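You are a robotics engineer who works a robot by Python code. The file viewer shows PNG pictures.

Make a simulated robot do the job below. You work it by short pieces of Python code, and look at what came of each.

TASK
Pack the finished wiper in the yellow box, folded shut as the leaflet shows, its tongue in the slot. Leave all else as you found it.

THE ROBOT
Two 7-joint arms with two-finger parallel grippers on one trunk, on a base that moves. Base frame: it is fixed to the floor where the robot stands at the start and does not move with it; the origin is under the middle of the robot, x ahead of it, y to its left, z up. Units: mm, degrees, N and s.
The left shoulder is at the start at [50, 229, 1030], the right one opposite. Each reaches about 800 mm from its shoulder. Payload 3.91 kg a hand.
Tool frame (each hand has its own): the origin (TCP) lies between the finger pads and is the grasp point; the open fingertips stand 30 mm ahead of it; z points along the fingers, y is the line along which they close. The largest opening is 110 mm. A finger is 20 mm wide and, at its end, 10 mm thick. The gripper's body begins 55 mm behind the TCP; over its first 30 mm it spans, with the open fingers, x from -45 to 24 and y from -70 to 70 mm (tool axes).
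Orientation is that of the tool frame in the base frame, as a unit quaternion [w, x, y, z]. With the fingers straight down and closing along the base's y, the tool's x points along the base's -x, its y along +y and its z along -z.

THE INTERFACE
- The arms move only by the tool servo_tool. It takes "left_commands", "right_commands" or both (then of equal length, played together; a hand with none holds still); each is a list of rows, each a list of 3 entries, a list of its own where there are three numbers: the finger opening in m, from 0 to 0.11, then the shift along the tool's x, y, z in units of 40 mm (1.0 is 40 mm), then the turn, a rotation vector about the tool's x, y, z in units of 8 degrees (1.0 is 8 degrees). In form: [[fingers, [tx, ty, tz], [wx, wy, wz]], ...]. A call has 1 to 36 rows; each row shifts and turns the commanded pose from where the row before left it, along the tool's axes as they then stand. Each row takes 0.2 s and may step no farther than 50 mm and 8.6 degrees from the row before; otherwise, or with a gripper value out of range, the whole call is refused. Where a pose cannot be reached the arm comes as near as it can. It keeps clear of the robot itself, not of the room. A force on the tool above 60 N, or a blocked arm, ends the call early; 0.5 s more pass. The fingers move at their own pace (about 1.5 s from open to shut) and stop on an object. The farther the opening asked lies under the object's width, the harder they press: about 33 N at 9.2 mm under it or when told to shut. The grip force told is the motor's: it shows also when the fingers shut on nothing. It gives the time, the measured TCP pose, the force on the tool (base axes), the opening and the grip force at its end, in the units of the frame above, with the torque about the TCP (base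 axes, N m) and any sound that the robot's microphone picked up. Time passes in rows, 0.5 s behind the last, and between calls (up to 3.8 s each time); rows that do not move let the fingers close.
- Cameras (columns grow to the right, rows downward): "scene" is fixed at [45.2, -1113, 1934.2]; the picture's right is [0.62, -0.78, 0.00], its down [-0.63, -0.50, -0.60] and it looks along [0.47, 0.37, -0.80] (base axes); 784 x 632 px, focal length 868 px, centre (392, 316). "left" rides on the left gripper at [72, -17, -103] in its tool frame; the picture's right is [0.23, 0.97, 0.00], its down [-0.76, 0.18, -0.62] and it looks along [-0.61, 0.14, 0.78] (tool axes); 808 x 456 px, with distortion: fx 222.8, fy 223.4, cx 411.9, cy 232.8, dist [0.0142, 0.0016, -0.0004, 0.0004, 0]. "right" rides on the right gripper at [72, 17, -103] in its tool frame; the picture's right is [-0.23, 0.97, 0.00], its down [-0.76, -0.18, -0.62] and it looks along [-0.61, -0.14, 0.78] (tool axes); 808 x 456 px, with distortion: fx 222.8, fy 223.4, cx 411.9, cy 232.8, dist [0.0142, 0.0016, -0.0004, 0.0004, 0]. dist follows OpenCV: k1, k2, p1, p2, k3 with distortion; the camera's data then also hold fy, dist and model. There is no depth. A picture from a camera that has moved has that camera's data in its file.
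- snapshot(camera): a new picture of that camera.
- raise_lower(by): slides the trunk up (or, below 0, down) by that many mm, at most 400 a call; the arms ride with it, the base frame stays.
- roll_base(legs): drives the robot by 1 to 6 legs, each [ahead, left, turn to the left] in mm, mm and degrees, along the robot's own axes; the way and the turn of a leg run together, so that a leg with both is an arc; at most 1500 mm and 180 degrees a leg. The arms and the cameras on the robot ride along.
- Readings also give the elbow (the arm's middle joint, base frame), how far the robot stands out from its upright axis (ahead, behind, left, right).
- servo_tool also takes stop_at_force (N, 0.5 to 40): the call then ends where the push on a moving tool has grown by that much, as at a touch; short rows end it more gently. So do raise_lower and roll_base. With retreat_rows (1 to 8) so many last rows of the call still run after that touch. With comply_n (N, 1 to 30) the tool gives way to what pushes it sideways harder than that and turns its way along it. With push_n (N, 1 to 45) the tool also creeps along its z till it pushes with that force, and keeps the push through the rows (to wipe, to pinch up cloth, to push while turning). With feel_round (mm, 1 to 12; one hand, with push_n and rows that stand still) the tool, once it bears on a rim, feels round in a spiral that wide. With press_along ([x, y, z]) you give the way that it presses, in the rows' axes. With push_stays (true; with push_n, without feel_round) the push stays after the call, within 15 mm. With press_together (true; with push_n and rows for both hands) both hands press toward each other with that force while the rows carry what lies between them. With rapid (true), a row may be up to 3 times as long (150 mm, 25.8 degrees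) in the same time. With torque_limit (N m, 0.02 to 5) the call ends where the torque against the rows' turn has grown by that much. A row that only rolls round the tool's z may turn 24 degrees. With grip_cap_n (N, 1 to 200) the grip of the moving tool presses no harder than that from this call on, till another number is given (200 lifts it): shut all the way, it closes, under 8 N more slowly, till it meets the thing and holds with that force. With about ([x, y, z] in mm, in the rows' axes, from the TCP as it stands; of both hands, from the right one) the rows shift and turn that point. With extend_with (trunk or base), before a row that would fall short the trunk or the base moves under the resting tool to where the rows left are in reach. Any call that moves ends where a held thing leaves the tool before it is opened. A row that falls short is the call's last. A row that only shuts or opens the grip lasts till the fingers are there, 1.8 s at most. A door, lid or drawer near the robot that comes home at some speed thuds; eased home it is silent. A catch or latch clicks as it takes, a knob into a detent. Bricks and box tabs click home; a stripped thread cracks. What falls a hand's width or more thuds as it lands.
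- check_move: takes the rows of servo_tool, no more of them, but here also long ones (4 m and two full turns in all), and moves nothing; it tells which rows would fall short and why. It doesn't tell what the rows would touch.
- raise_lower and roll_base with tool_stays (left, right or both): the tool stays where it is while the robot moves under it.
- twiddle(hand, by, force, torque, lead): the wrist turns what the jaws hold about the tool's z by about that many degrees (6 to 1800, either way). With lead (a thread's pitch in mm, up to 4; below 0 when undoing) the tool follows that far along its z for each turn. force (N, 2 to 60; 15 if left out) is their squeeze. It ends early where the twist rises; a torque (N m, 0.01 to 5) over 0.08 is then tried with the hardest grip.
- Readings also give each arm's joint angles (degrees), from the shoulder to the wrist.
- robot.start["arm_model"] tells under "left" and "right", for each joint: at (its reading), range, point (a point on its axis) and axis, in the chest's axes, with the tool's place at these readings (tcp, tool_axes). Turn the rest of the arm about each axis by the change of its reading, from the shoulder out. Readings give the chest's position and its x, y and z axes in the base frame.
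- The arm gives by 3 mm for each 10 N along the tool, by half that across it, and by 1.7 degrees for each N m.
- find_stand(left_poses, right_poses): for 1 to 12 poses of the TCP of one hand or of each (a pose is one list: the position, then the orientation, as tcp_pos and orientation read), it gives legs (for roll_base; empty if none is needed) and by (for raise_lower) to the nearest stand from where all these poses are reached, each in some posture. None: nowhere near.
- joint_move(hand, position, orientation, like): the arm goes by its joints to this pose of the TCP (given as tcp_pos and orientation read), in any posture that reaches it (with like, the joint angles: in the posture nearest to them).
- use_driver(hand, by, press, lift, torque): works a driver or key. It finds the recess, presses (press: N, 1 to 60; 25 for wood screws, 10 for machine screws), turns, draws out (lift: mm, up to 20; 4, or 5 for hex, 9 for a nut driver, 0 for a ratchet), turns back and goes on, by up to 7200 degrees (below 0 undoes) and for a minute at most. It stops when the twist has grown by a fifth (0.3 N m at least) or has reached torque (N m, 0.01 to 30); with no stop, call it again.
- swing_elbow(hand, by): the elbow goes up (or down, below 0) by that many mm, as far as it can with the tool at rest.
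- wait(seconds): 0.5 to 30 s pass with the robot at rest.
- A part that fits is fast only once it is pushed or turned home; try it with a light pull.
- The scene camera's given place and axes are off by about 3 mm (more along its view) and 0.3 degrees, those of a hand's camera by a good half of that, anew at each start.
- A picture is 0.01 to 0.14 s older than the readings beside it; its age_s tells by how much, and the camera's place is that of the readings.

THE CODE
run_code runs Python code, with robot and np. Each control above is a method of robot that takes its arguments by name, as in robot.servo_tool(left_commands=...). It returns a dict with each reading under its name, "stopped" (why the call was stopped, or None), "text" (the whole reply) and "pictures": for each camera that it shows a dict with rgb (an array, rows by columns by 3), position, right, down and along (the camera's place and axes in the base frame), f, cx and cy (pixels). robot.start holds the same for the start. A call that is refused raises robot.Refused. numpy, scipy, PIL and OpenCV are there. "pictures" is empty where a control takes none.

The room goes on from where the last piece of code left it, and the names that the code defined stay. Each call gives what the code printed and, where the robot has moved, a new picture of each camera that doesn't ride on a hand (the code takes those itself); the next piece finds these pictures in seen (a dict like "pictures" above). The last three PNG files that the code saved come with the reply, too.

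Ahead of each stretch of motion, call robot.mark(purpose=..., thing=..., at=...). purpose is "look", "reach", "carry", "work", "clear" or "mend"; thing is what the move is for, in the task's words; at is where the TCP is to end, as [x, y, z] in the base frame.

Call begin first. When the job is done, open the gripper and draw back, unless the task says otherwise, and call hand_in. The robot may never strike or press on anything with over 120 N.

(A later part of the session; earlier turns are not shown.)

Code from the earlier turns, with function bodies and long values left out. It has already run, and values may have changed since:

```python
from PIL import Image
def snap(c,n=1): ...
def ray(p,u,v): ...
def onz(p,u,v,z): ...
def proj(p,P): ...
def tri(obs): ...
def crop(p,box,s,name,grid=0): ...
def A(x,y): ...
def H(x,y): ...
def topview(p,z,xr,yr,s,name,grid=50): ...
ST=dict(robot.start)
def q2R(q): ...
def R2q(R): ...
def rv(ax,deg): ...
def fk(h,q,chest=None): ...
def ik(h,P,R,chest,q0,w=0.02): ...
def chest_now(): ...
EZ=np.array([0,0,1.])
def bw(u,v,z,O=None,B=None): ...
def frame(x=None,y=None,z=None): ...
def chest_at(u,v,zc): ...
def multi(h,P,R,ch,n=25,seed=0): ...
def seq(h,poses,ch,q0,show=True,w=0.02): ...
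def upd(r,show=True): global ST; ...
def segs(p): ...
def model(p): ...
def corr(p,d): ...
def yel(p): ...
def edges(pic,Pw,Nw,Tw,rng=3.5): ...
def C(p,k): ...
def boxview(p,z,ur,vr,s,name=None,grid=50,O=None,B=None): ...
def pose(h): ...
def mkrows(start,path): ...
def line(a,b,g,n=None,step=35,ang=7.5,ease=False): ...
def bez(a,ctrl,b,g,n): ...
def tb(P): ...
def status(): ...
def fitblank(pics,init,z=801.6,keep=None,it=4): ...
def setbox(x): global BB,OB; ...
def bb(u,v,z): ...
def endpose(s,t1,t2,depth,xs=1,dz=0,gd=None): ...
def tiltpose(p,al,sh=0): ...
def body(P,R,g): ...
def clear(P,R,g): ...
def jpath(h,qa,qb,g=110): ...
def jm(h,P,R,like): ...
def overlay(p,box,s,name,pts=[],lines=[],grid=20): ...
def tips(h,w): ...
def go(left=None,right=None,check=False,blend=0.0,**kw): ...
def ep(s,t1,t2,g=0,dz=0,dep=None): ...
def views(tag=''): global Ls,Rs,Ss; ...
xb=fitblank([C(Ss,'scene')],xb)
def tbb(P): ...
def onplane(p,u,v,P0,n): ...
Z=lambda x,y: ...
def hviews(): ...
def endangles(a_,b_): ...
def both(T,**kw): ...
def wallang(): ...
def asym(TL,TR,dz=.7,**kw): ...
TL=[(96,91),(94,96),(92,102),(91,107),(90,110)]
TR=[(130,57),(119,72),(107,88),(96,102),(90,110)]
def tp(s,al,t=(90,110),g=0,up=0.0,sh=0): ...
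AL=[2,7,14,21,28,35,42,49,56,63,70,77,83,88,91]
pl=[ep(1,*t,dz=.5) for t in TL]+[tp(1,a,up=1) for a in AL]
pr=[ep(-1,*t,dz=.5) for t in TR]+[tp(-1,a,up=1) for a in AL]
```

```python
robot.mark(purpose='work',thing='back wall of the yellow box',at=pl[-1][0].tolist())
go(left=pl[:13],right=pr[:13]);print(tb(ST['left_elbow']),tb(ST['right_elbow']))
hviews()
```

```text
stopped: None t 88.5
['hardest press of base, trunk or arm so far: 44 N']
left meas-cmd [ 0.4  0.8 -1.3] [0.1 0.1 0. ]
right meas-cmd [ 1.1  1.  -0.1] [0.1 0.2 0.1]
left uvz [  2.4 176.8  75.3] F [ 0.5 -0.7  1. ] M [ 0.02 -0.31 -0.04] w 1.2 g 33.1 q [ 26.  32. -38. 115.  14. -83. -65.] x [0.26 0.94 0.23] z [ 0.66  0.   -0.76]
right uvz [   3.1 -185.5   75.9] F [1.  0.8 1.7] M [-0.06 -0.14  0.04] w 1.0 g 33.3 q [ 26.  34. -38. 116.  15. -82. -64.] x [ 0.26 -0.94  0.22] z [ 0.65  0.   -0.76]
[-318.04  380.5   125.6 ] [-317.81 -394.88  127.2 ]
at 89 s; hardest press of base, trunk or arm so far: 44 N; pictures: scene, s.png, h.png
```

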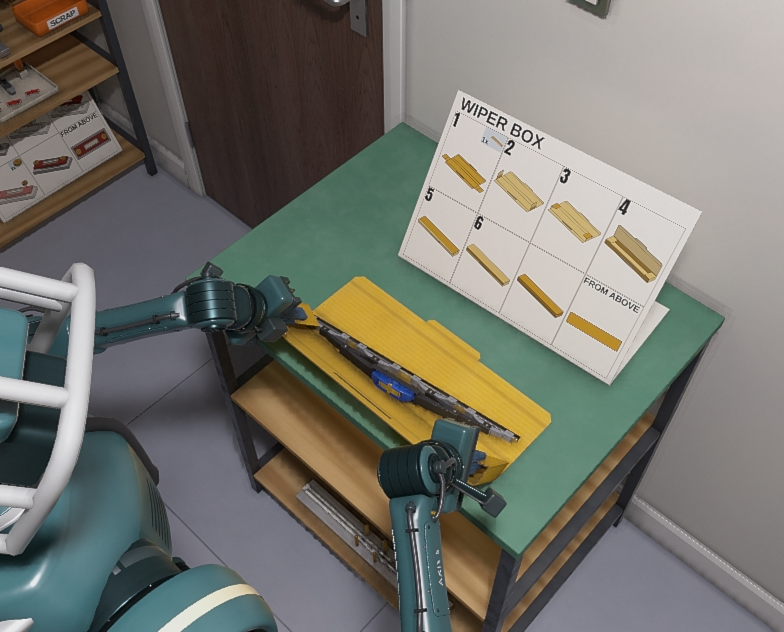

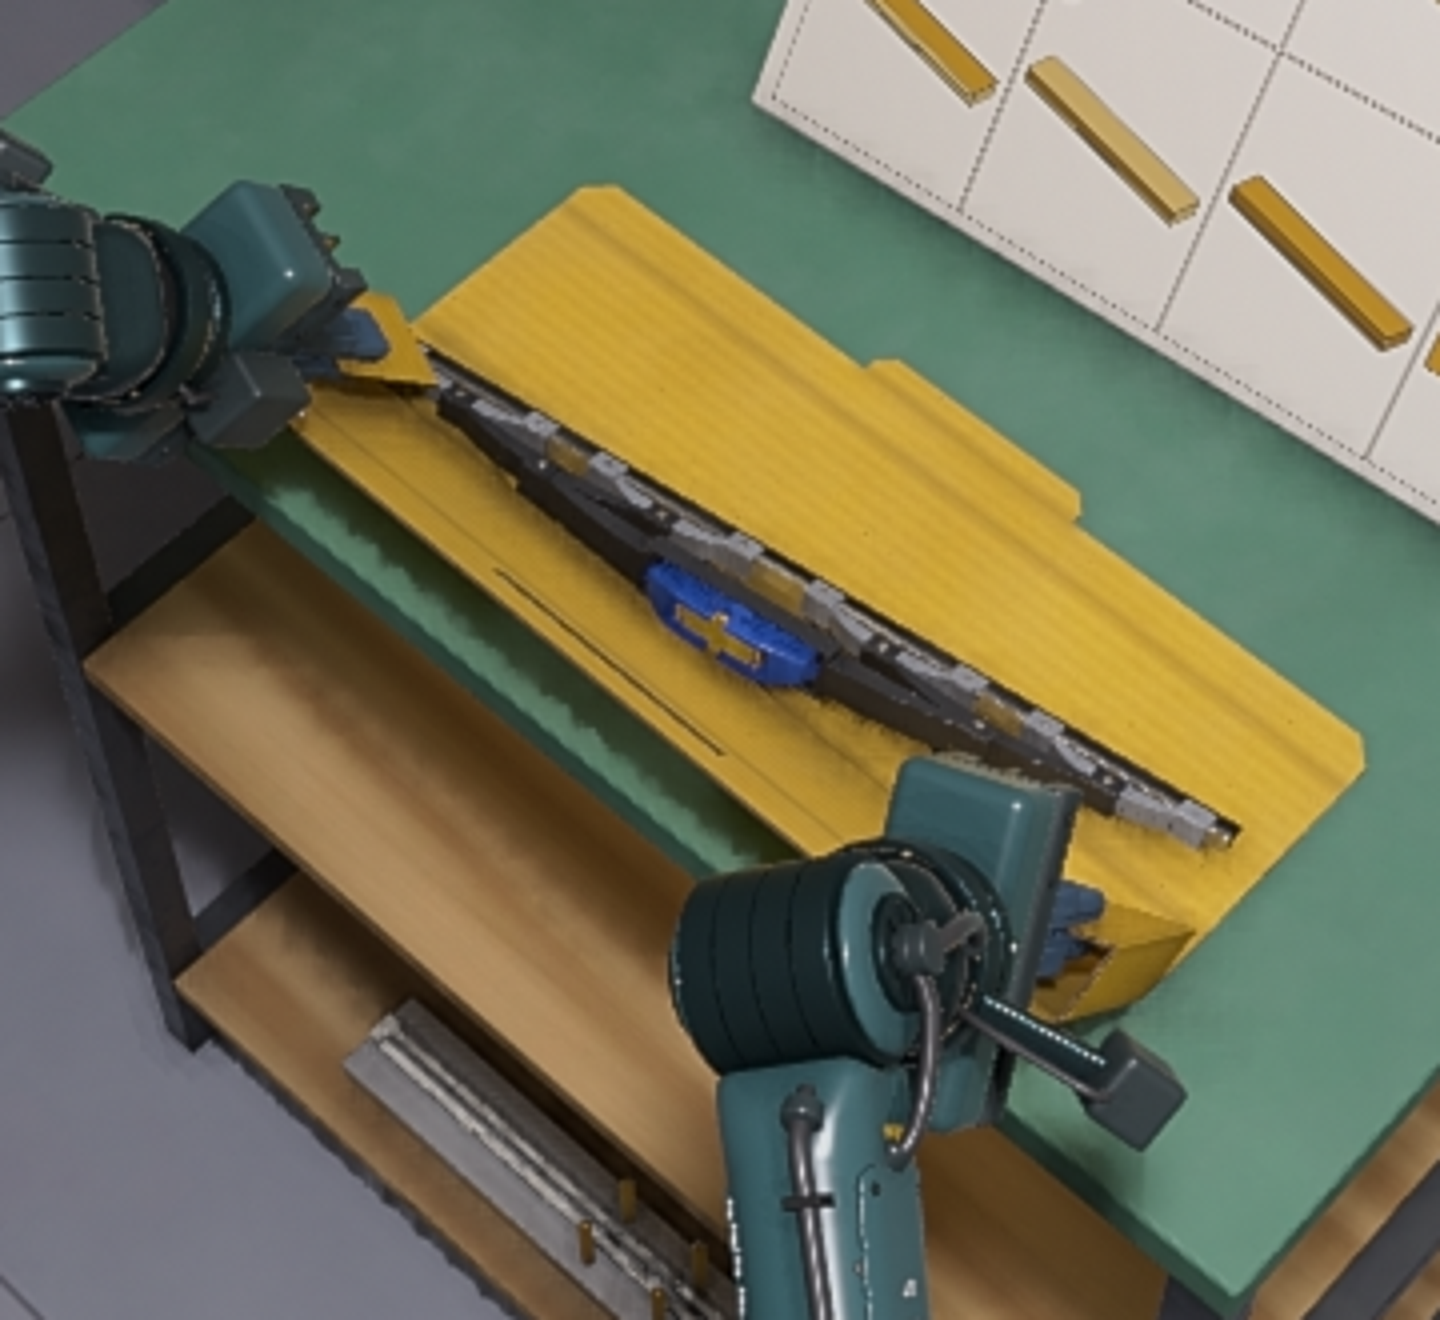

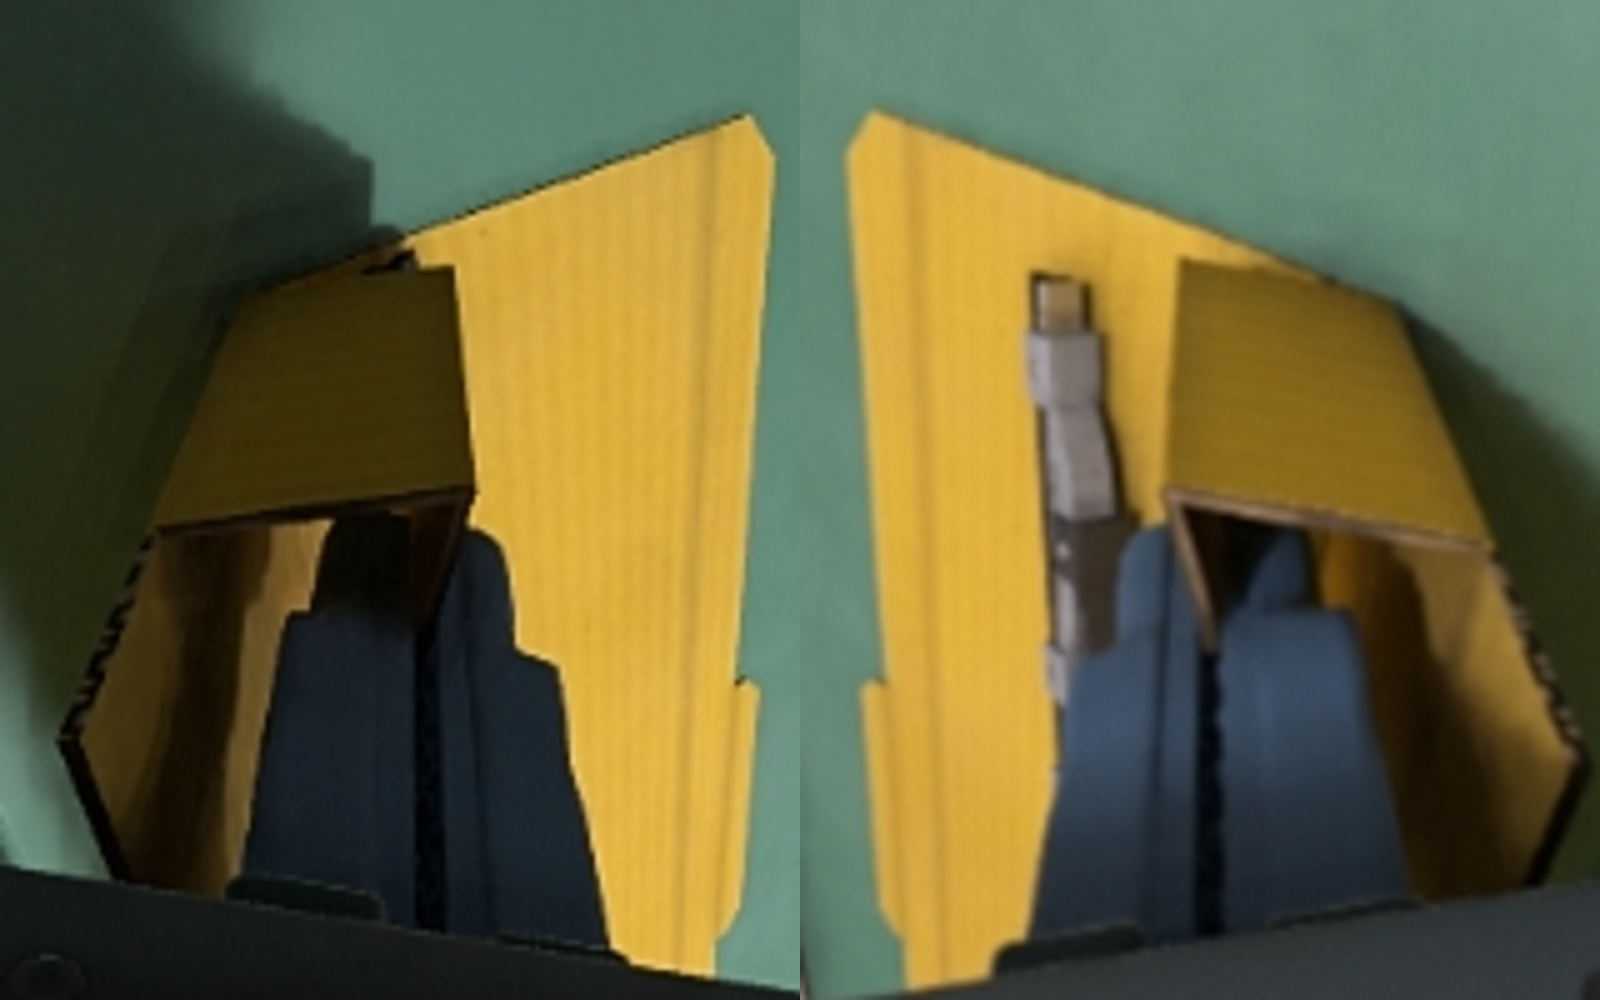

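```python
_=boxview(C(Ss,'scene'),10,(0,250),(-260,260),3,'a.png',grid=20,O=OB,B=BB)
a=boxview(Ls,10,(60,240),(60,260),4,grid=20,O=OB,B=BB)[3];b=boxview(Rs,10,(60,240),(-260,-60),4,grid=20,O=OB,B=BB)[3]
im=Image.new('RGB',(1600,720));im.paste(a,(0,0));im.paste(b,(800,0));im.save('b.png')
r=upd(robot.wait(seconds=2),False);print([l for l in r['text'].split('\n') if 'mean' in l or 'moment' in l])
```

```text
['left_mean force: [0.1, -0.13, 1.45]', 'left_moment: [-0.03, -0.2, 0.0]', 'right_mean force: [1.01, 0.45, 1.72]', 'right_moment: [-0.04, -0.14, -0.01]']
at 91 s; hardest press of base, trunk or arm so far: 44 N; pictures: scene, a.png, b.png
```

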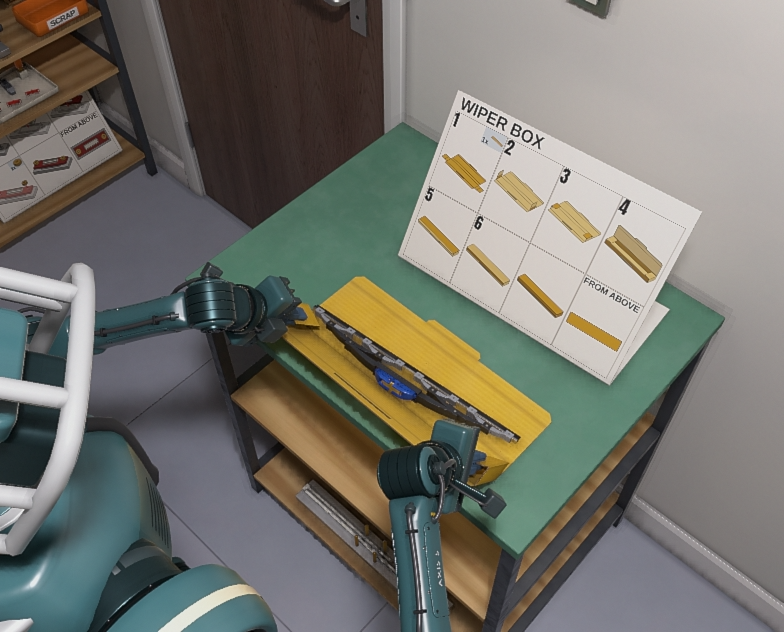

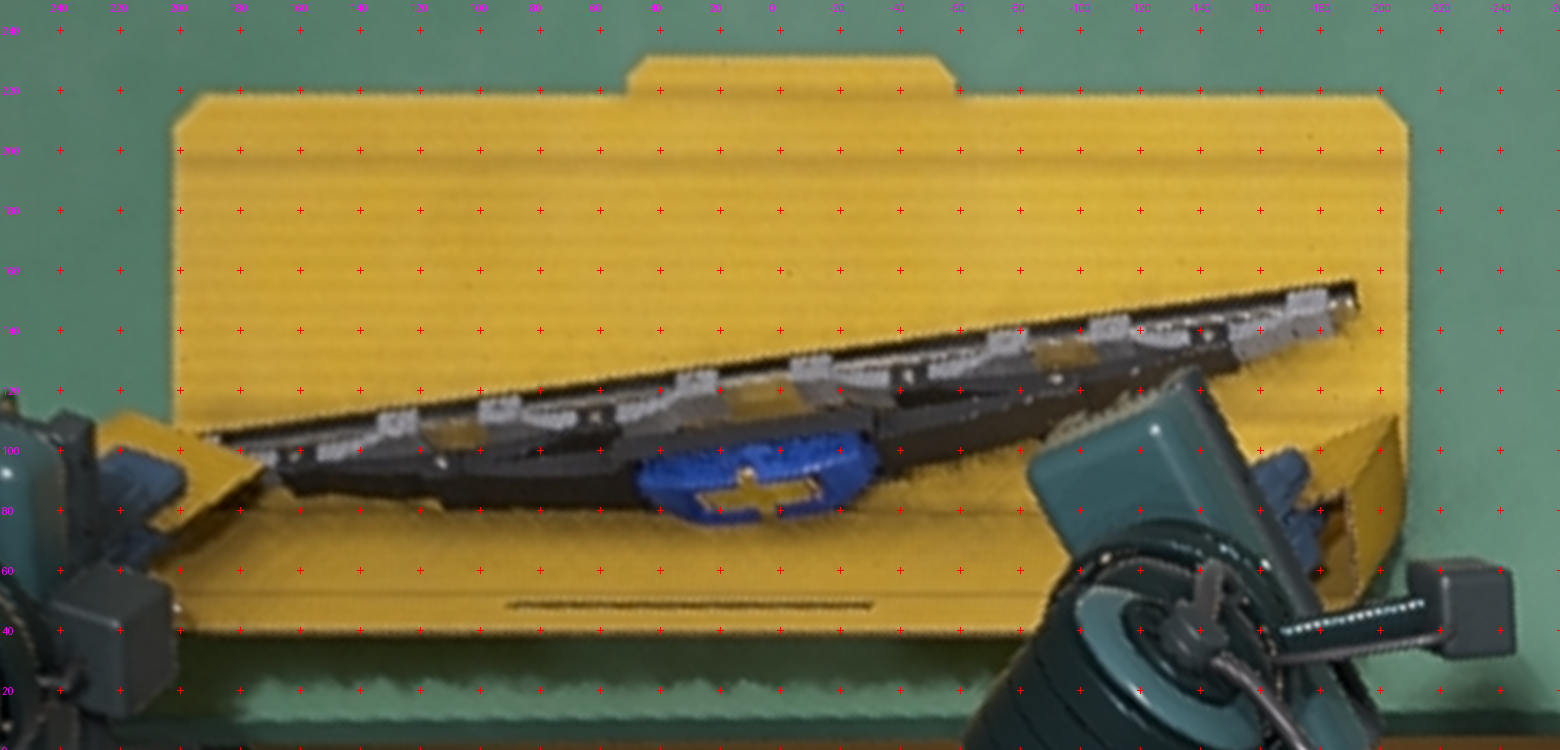

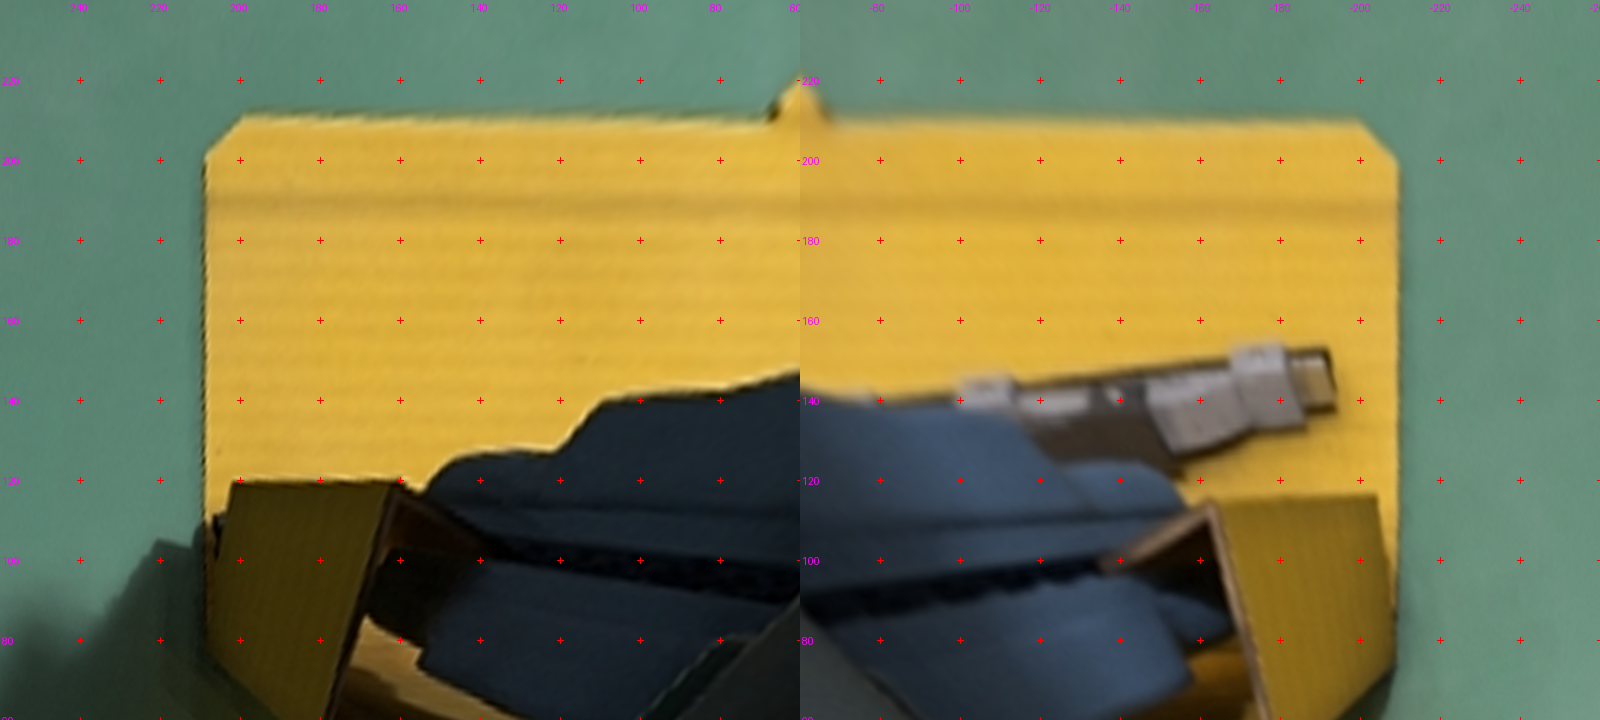

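```python
def wview(z=10,ur=(0,250)):
    global Ls,Rs,Ss
    Ls=snap('left',1);Rs=snap('right',1);Ss=snap('scene',3)
    _=boxview(C(Ss,'scene'),z,ur,(-260,260),3,'a.png',grid=20,O=OB,B=BB)
    a=boxview(Ls,z,(60,240),(60,260),4,grid=20,O=OB,B=BB)[3];b=boxview(Rs,z,(60,240),(-260,-60),4,grid=20,O=OB,B=BB)[3]
    im=Image.new('RGB',(1600,720));im.paste(a,(0,0));im.paste(b,(800,0));im.save('b.png')
wview()
```

```text
at 91 s; hardest press of base, trunk or arm so far: 44 N; pictures: a.png, b.png
```

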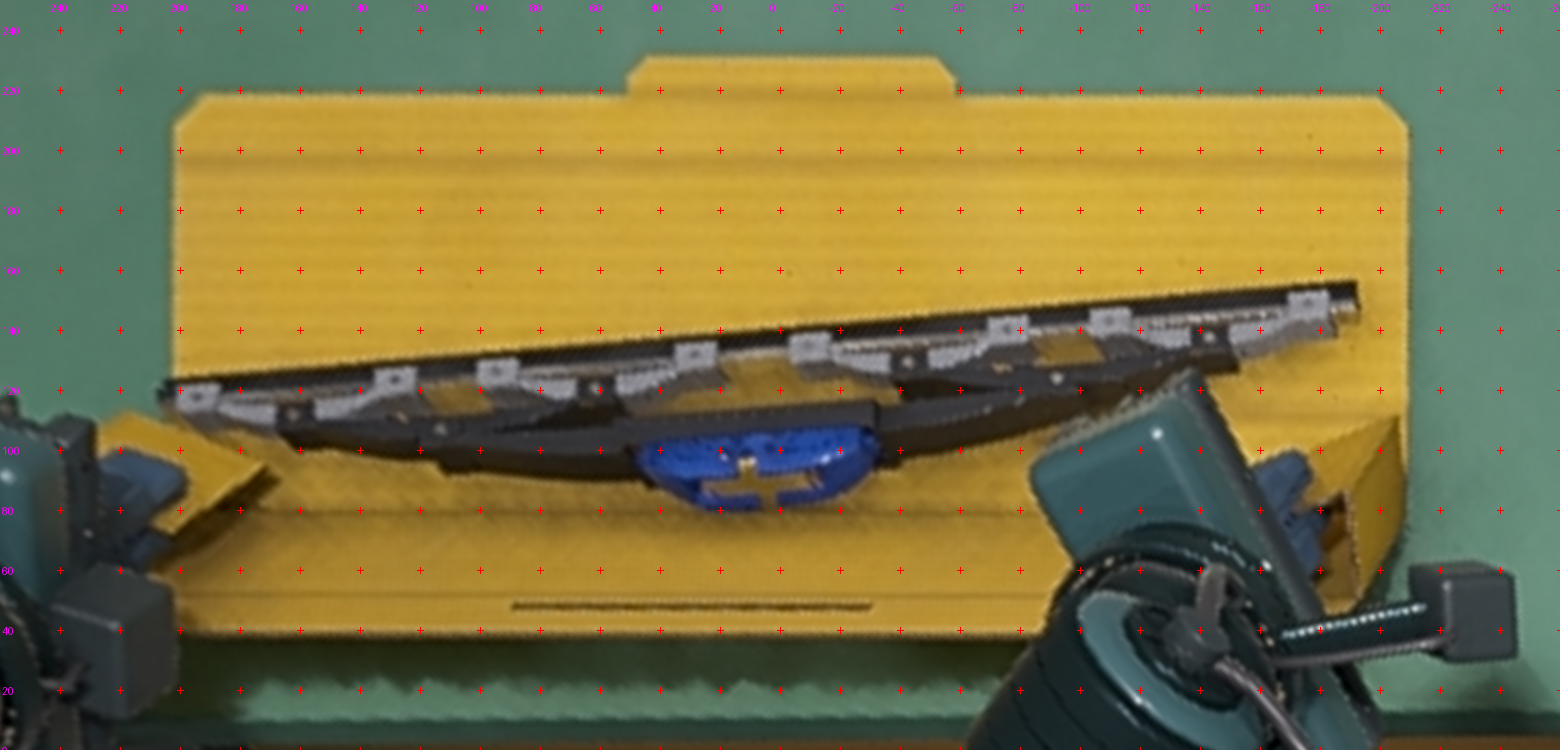

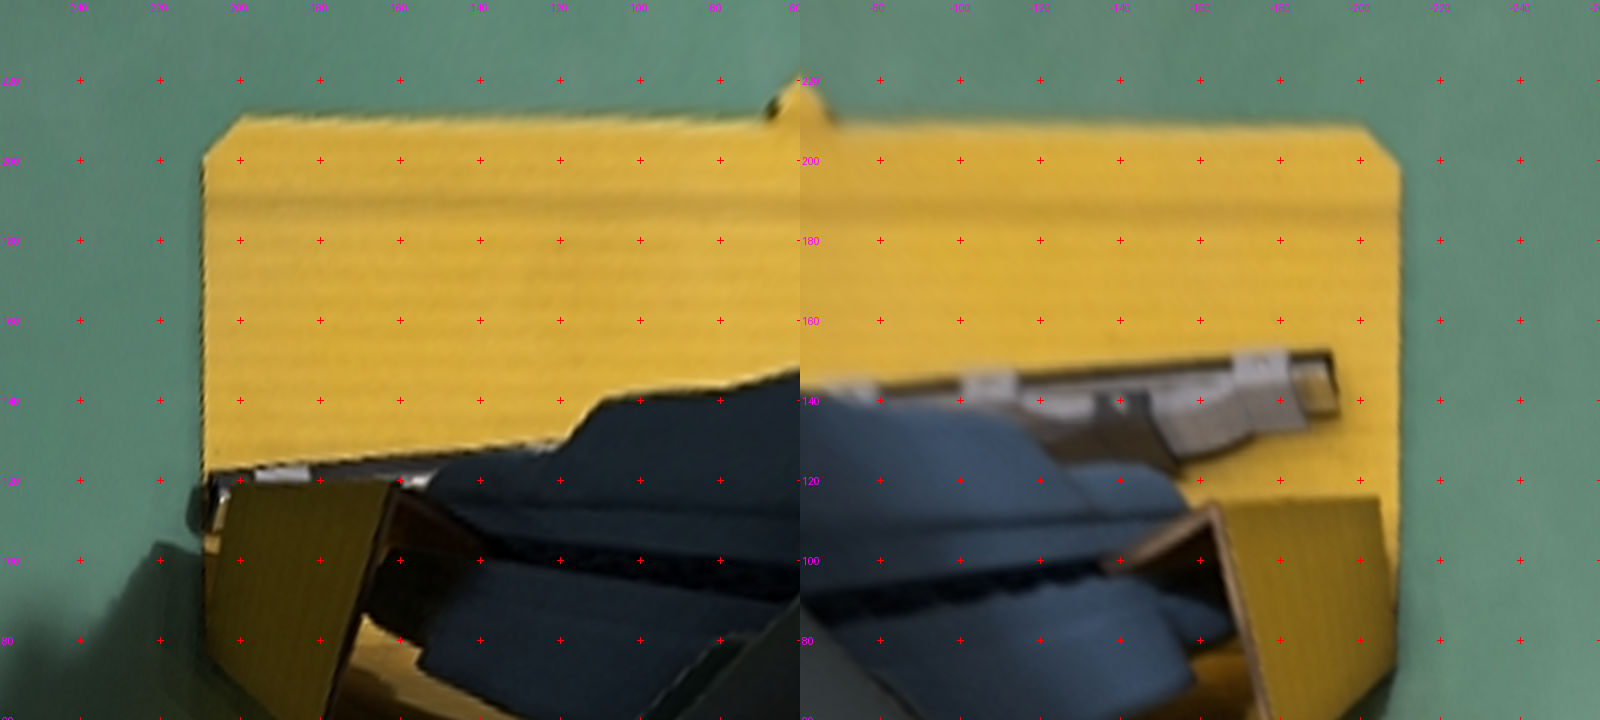

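```python
up_=[(53,106),(59,101),(65,96),(69,93),(70,91)]
pl=[tp(1,a,(90,t),up=1) for a,t in up_];pr=[tp(-1,a,(90,t),up=1) for a,t in up_]
go(left=pl,right=pr,stop_at_force=10)
if not ST['stopped']:
    dn=[67,61,54,47,40,33,26,19,12,6,2,0]
    pl=[tp(1,a,(90,90),up=1,sh=22*(1-a/70)) for a in dn];pr=[tp(-1,a,(90,90),up=1,sh=22*(1-a/70)) for a in dn]
    go(left=pl,right=pr)
hviews()
```

```text
stopped: None t 92.7
['hardest press of base, trunk or arm so far: 44 N']
left meas-cmd [0.9 1.4 0.5] [0.  0.5 0. ]
right meas-cmd [-0.4 -0.2  0.3] [ 0.1  0.5 -0.1]
left uvz [ 40.6 175.7  87.8] F [-0.   0.2  3.1] M [-0.06 -0.11  0.02] w 1.2 g 32.8 q [  39.   21.  -32.   95.   28. -101.  -59.] x [0.01 1.   0.01] z [ 0.34  0.   -0.94]
right uvz [  39.1 -184.9   87.3] F [1.8 0.1 1.2] M [ 0.09 -0.06  0.03] w 1.0 g 32.9 q [  39.   22.  -32.   96.   29. -101.  -58.] x [ 0.02 -1.    0.  ] z [ 0.33  0.   -0.94]
stopped: None t 95.3
['hardest press of base, trunk or arm so far: 44 N']
left meas-cmd [ 1.7  0.2 -0.4] [ 0.1  0.1 -0.3]
right meas-cmd [0.5 0.  0.6] [0.1 0.1 0.2]
left uvz [-19.1 174.4  33.1] F [0.2 0.9 0.8] M [-0.   -0.09 -0.18] w 1.2 g 33.4 q [ -7.  20. -28. 104. -79. -30.   4.] x [0. 1. 0.] z [ 1. -0. -0.]
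right uvz [ -19.6 -184.8   33.3] F [-0.4 -0.   0.4] M [-0.01 -0.05  0.17] w 1.0 g 32.8 q [ -8.  20. -27. 104. -80. -30.   4.] x [ 0.01 -1.   -0.  ] z [ 1.    0.01 -0.  ]
at 95 s; hardest press of base, trunk or arm so far: 44 N; pictures: scene, s.png, h.png
```

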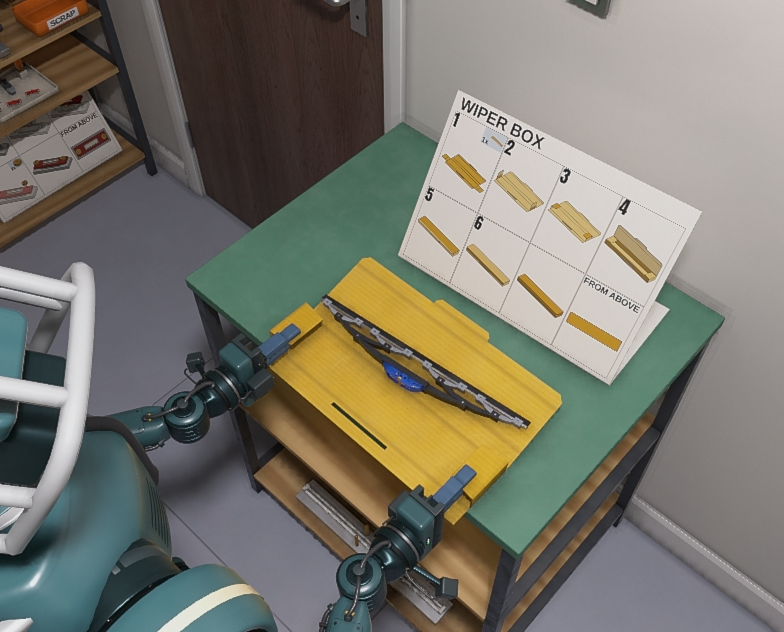

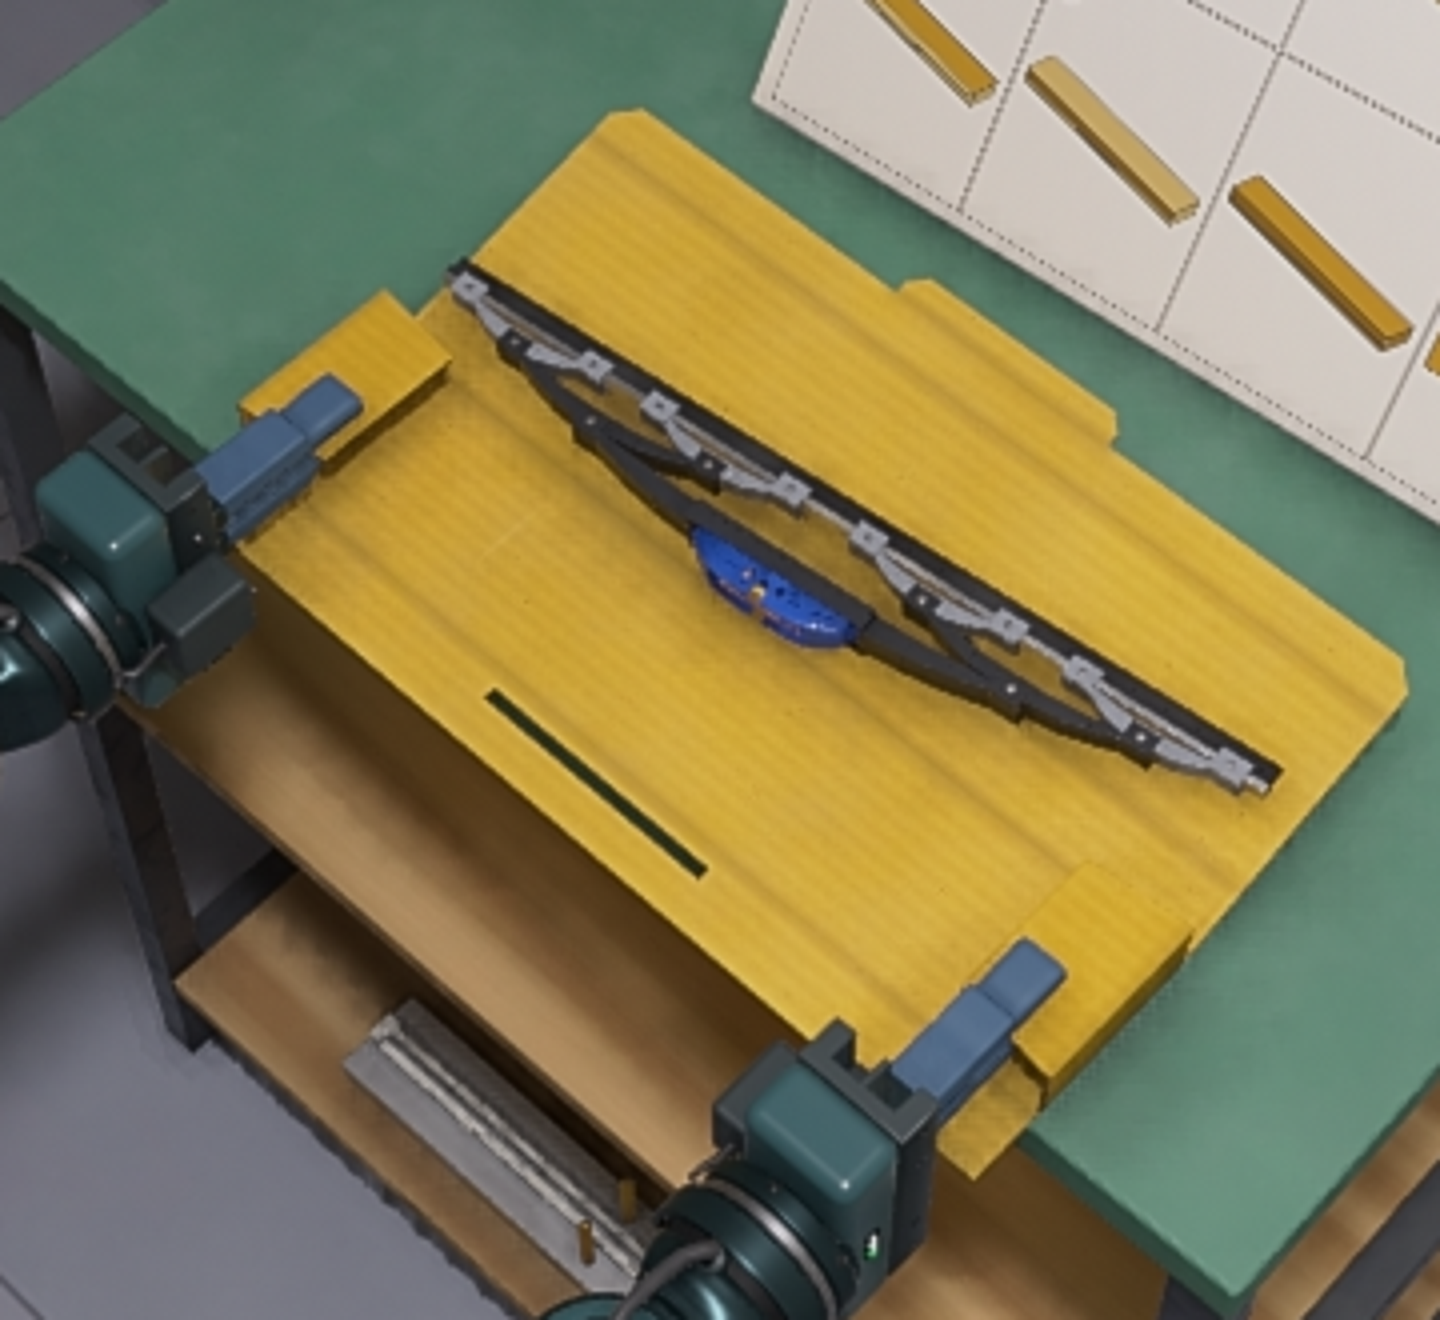

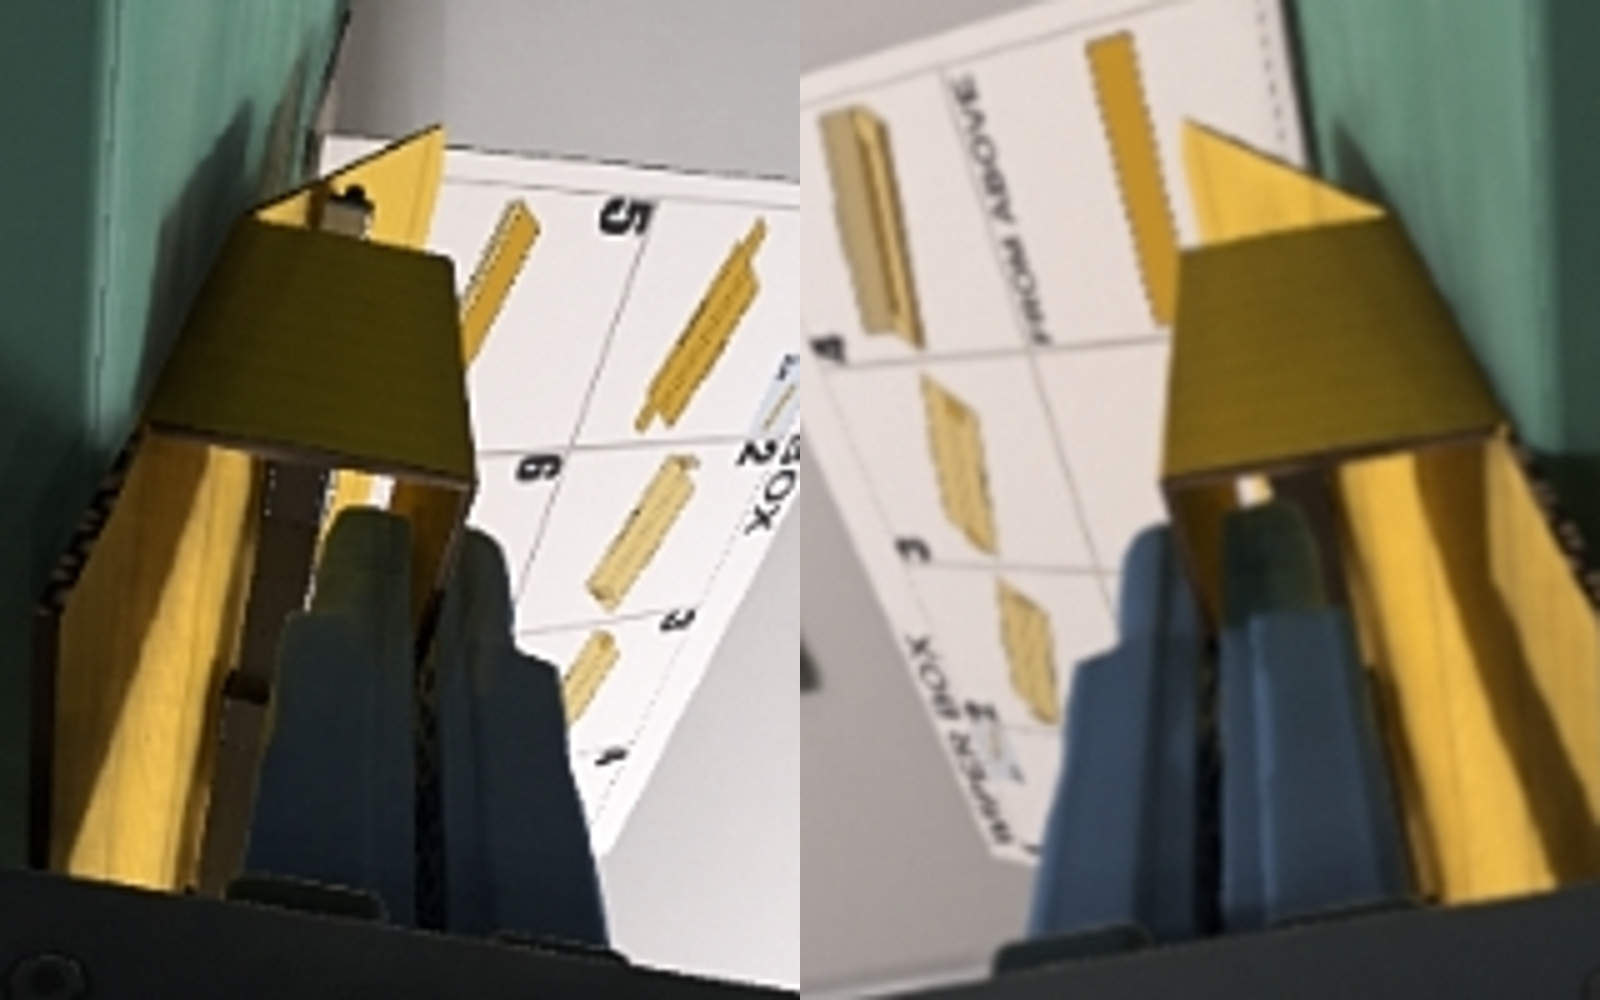

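```python
SP=lambda x,y:(210+x/4-.5,230+y/4-.5)
Sc=C(Ss,'scene')
xb=np.array([xb[0]+22,xb[1],xb[2]]);setbox(xb)
print([tbb(onz(Sc,*SP(*a),801.6)).round(1) for a in[(485,696),(495,688),(708,868),(699,879),(974,1180)]])
# lid corners: intersect with end planes
for a,v in[((611,113),207.6),((1408,692),-207.6),((640,109),197.6),((1402,661),-197.6)]:
    P=tbb(onplane(Sc,*SP(*a),bb(0,v,0),BB[:,1]));print(P,np.degrees(np.arctan2(P[2]-1.6,P[0]-81.3)),np.hypot(P[2]-1.6,P[0]-81.3))
for p,a,v in[(Ls,(442,124),207.6),(Rs,(1184,120),-207.6)]:
    P=tbb(onplane(p,*Z(*a),bb(0,v,0),BB[:,1]));print(P,np.degrees(np.arctan2(P[2]-1.6,P[0]-81.3)))
LA=14.5
Bl=rv(BB[:,1],-LA)@BB;Ol=bb(81.3,0,0.8)-Bl@np.array([81.3,0,0.8])
_=boxview(Sc,1.6,(50,250),(-240,240),3.3,'a.png',grid=20,O=Ol,B=Bl)
_=boxview(Sc,10,(50,200),(-240,240),3.3,'b.png',grid=20,O=Ol,B=Bl)
```

```text
[array([-13.3,  57. ,   1.6]), array([-8.2, 56.7,  1.6]), array([ -8.7, -56. ,   1.6]), array([-14.3, -56.7,   1.6]), array([ -34. , -207.3,    1.6])]
[210.26 207.6   33.32] 13.820228314961582 132.80564310989797
[ 207.97 -207.6    36.15] 15.254960550447814 131.29764342377624
[217.62 197.6   37.55] 14.774192961290037 140.97811263543505
[ 218.02 -197.6    34.98] 13.718519685925987 140.7374372601896
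[188.62 207.6   33.24] 16.425297067653236
[ 215.99 -207.6    33.77] 13.432480579695461
at 95 s; hardest press of base, trunk or arm so far: 44 N; pictures: a.png, b.png
```

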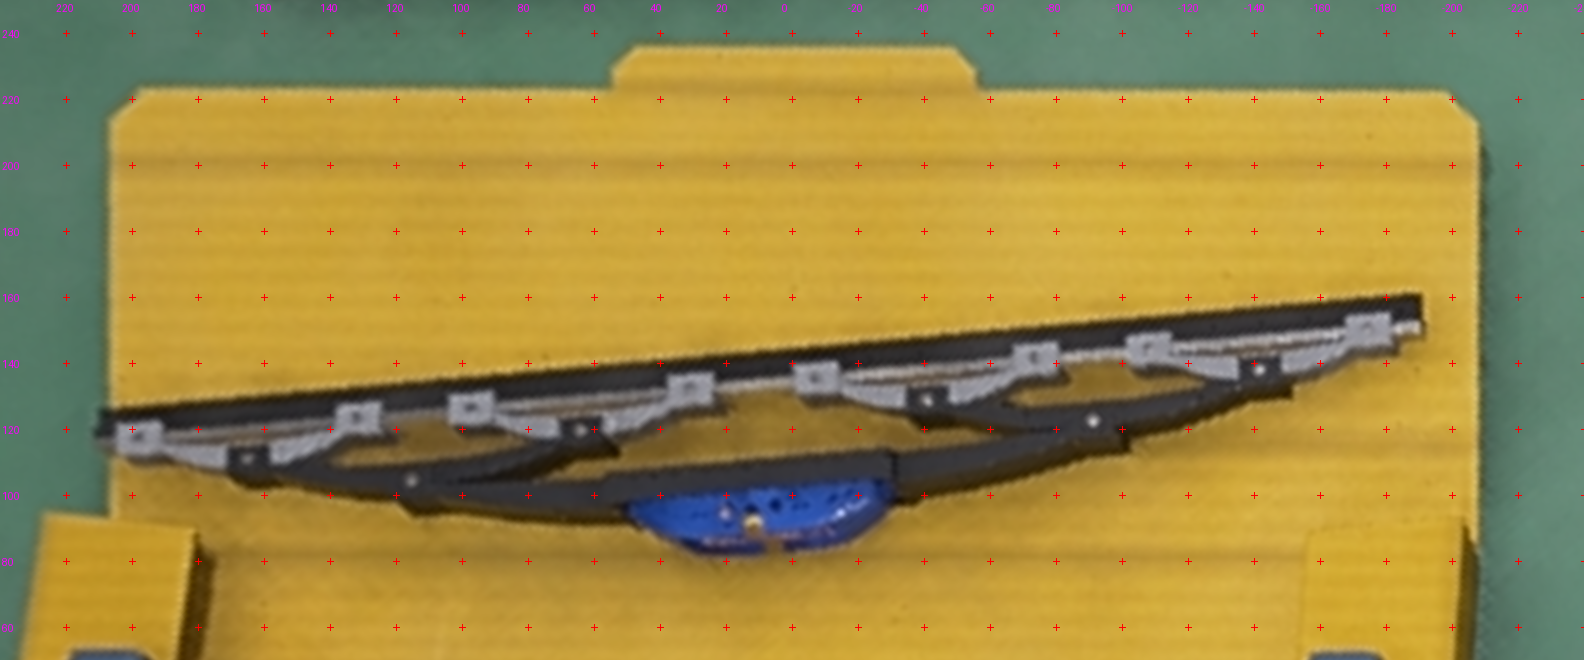

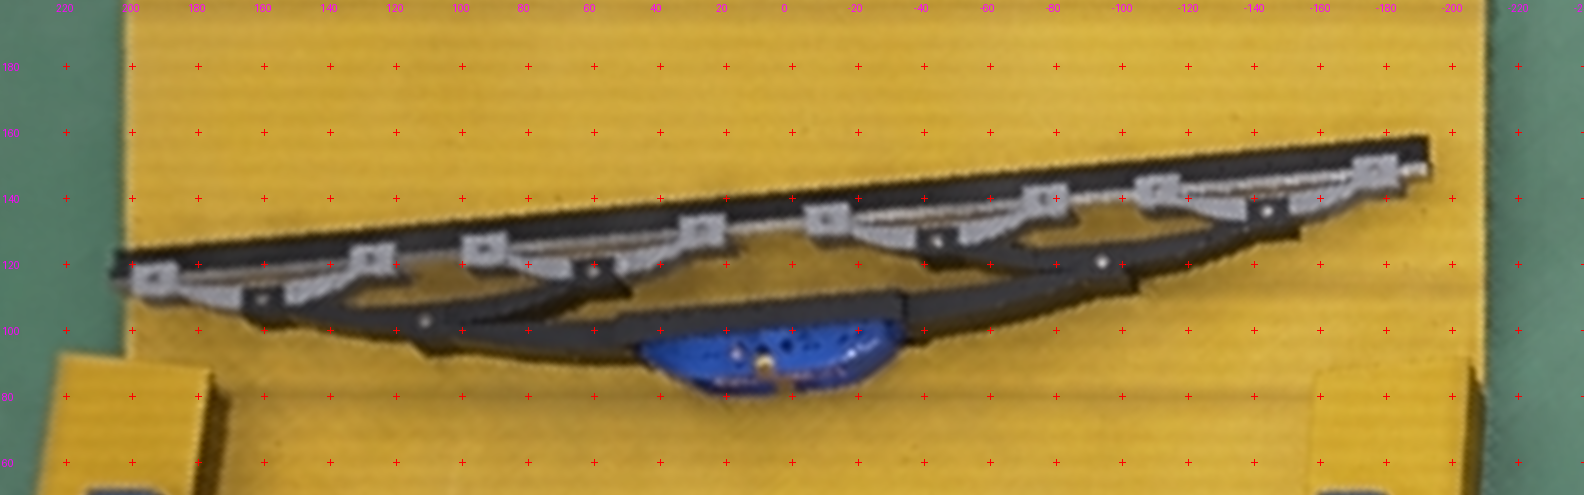

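```python
def bl(u,v,z): return Ol+Bl@np.array([u,v,z],float)
Rdown=frame(x=-BB[:,1],z=-EZ)
Rw=rv(BB[:,1],-11.5)@rv(EZ,4.95)@Rdown
Pw=bl(112.2,4.85,1.6+1.6)-30*Rw[:,2]
print(tbb(Pw),[tbb(Pw+Rw@np.array([0,y,30])).round(1) for y in(-46,-36,36,46)])
p0=[ep(-1,90,90,12,dz=1.5)]*2
p1=line(p0[-1],ep(-1,90,90,dz=1.5,dep=-2),12,n=3)
Pa=Pw-38*Rw[:,2]
p2=bez(p1[-1],[bb(-60,-175,70),bb(60,-20,140)],(Pa,Rw),74,16)
p2=[(P,R,12 if i<2 else 74) for i,(P,R,g) in enumerate(p2)]
pr=p0+p1+p2
print([round(float(body(*p)[:4,2].min())) for p in p2])
r=go(right=pr+[(Pw,Rw,74),(bb(45,0,33),Rdown,74)],check=True)
_=seq('right',[x[:2] for x in pr[4::3]]+[(Pw,Rw)],chest_now(),ST['right_joint angles'])
```

```text
[104.63   4.85  40.26] [array([155.5,   8.8,  20. ]), array([145.8,   8. ,  18. ]), array([75.5,  1.7,  3.7]), array([65.7,  0.9,  1.7])]
[22, 29, 6, 13, 21, 28, 34, 40, 45, 48, 50, 51, 49, 46, 42, 39]
every row is in reach
[-13.  22. -27. 109. -83. -32.   7.] 0.0 elbow [-500. -339.   72.]
[ -4.  30. -37. 121. -42. -50. -25.] 0.0 elbow [-453. -377.   84.]
[ 11.  23. -40. 122. -18. -71. -43.] 0.0 elbow [-382. -341.   76.]
[ 25.  10. -40. 111.  -5. -88. -52.] 0.0 elbow [-306. -275.   87.]
[ 37.  -1. -37.  92.   3. -97. -56.] 0.0 elbow [-249. -214.  123.]
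[ 48.  -9. -33.  68.  10. -99. -60.] 0.0 elbow [-213. -172.  168.]
[ 50. -11. -32.  54.  12. -93. -62.] 0.0 elbow [-207. -159.  180.]
at 95 s; hardest press of base, trunk or arm so far: 44 N; pictures: scene
```

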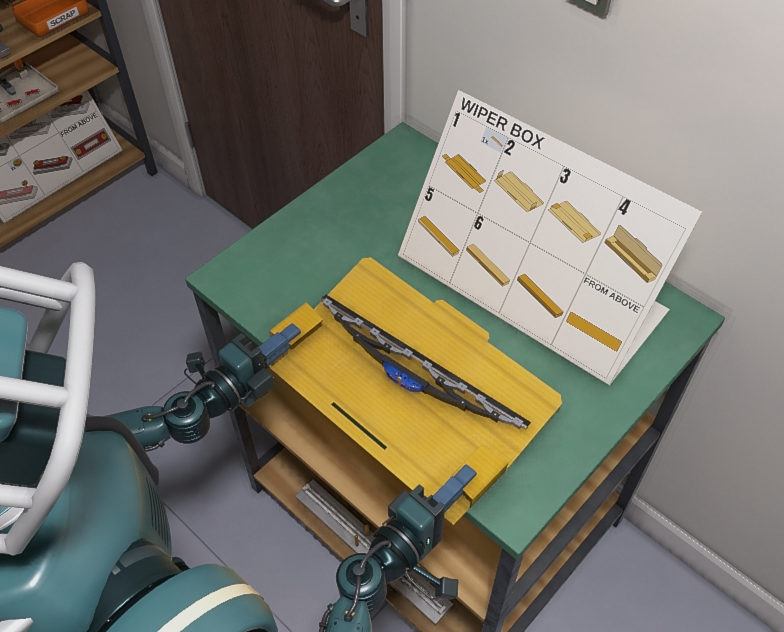

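```python
robot.mark(purpose='mend',thing='wiper',at=Pw.tolist())
go(right=p0+p1)
r=upd(robot.swing_elbow(hand='right',by=50),False);print(tb(ST['right_elbow']),ST['right_joint angles'])
p2=bez(p1[-1],[bb(-65,-165,70),bb(50,-10,140)],(Pa,Rw),74,16)
p2=[(P,R,12 if i<6 else 74) for i,(P,R,g) in enumerate(p2)]
for p in p2[:8]: print([tbb(x).round(0) for x in (p[0]+30*p[1][:,2],)],end=' ')
r=go(right=p2+[(Pw,Rw,74),(bb(45,0,33),Rdown,74)],check=True)
if 'every row' in r['text']:
    go(right=p2);print(tb(ST['right_elbow']))
    Rs=snap('right',2);crop(Rs,(0,0,808,456),2,'a.png',50)
    _=boxview(Rs,10,(40,200),(-100,120),4,'b.png',grid=20,O=Ol,B=Bl)
```

```text
stopped: None t 96.8
['hardest press of base, trunk or arm so far: 44 N']
right meas-cmd [ 1.1 -0.4  0.5] [0.1 0.1 0.2]
left uvz [-18.9 174.5  33.2] F [-0.2  0.6  2. ] M [-0.01 -0.05 -0.11] w 1.2 g 33.8 q [ -7.  20. -28. 104. -79. -31.   4.] x [ 0.  1. -0.] z [ 1.   -0.   -0.01]
right uvz [ -53.  -185.3   34.2] F [-0.1 -0.3  1.5] M [0.01 0.02 0.01] w 12.2 g 0.1 q [-13.  22. -27. 109. -83. -32.   6.] x [ 0.01 -1.   -0.  ] z [ 1.    0.01 -0.  ]
[-402.8  -426.06  118.1 ] [8.5, 41.5, -59.8, 108.9, -69.7, -58.9, 15.2]
[array([  -6., -176.,   38.])] [array([  -8., -168.,   44.])] [array([  -7., -157.,   50.])] [array([  -3., -144.,   56.])] [array([   3., -129.,   62.])] [array([  11., -113.,   68.])] [array([ 21., -96.,  72.])] [array([ 31., -79.,  76.])] every row is in reach
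stopped: None t 102.1
['hardest press of base, trunk or arm so far: 44 N']
right meas-cmd [ 1.3 -0.  -1.8] [0.2 0.1 0.1]
left uvz [-19.  174.5  33.2] F [0.3 0.3 0.4] M [ 0.03 -0.03 -0.02] w 1.2 g 33.0 q [ -7.  20. -28. 104. -79. -31.   4.] x [-0.  1. -0.] z [ 1.  0. -0.]
right uvz [75.9 -0.4 75.7] F [-0.   0.4  0.9] M [ 0.04 -0.04  0.01] w 74.1 g 0.1 q [ 57.  -5. -45.  60.  28. -96. -54.] x [ 0.09 -1.    0.01] z [ 0.2   0.   -0.98]
[-183.09 -192.35  201.9 ]
at 102 s; hardest press of base, trunk or arm so far: 44 N; pictures: scene, a.png, b.png
```

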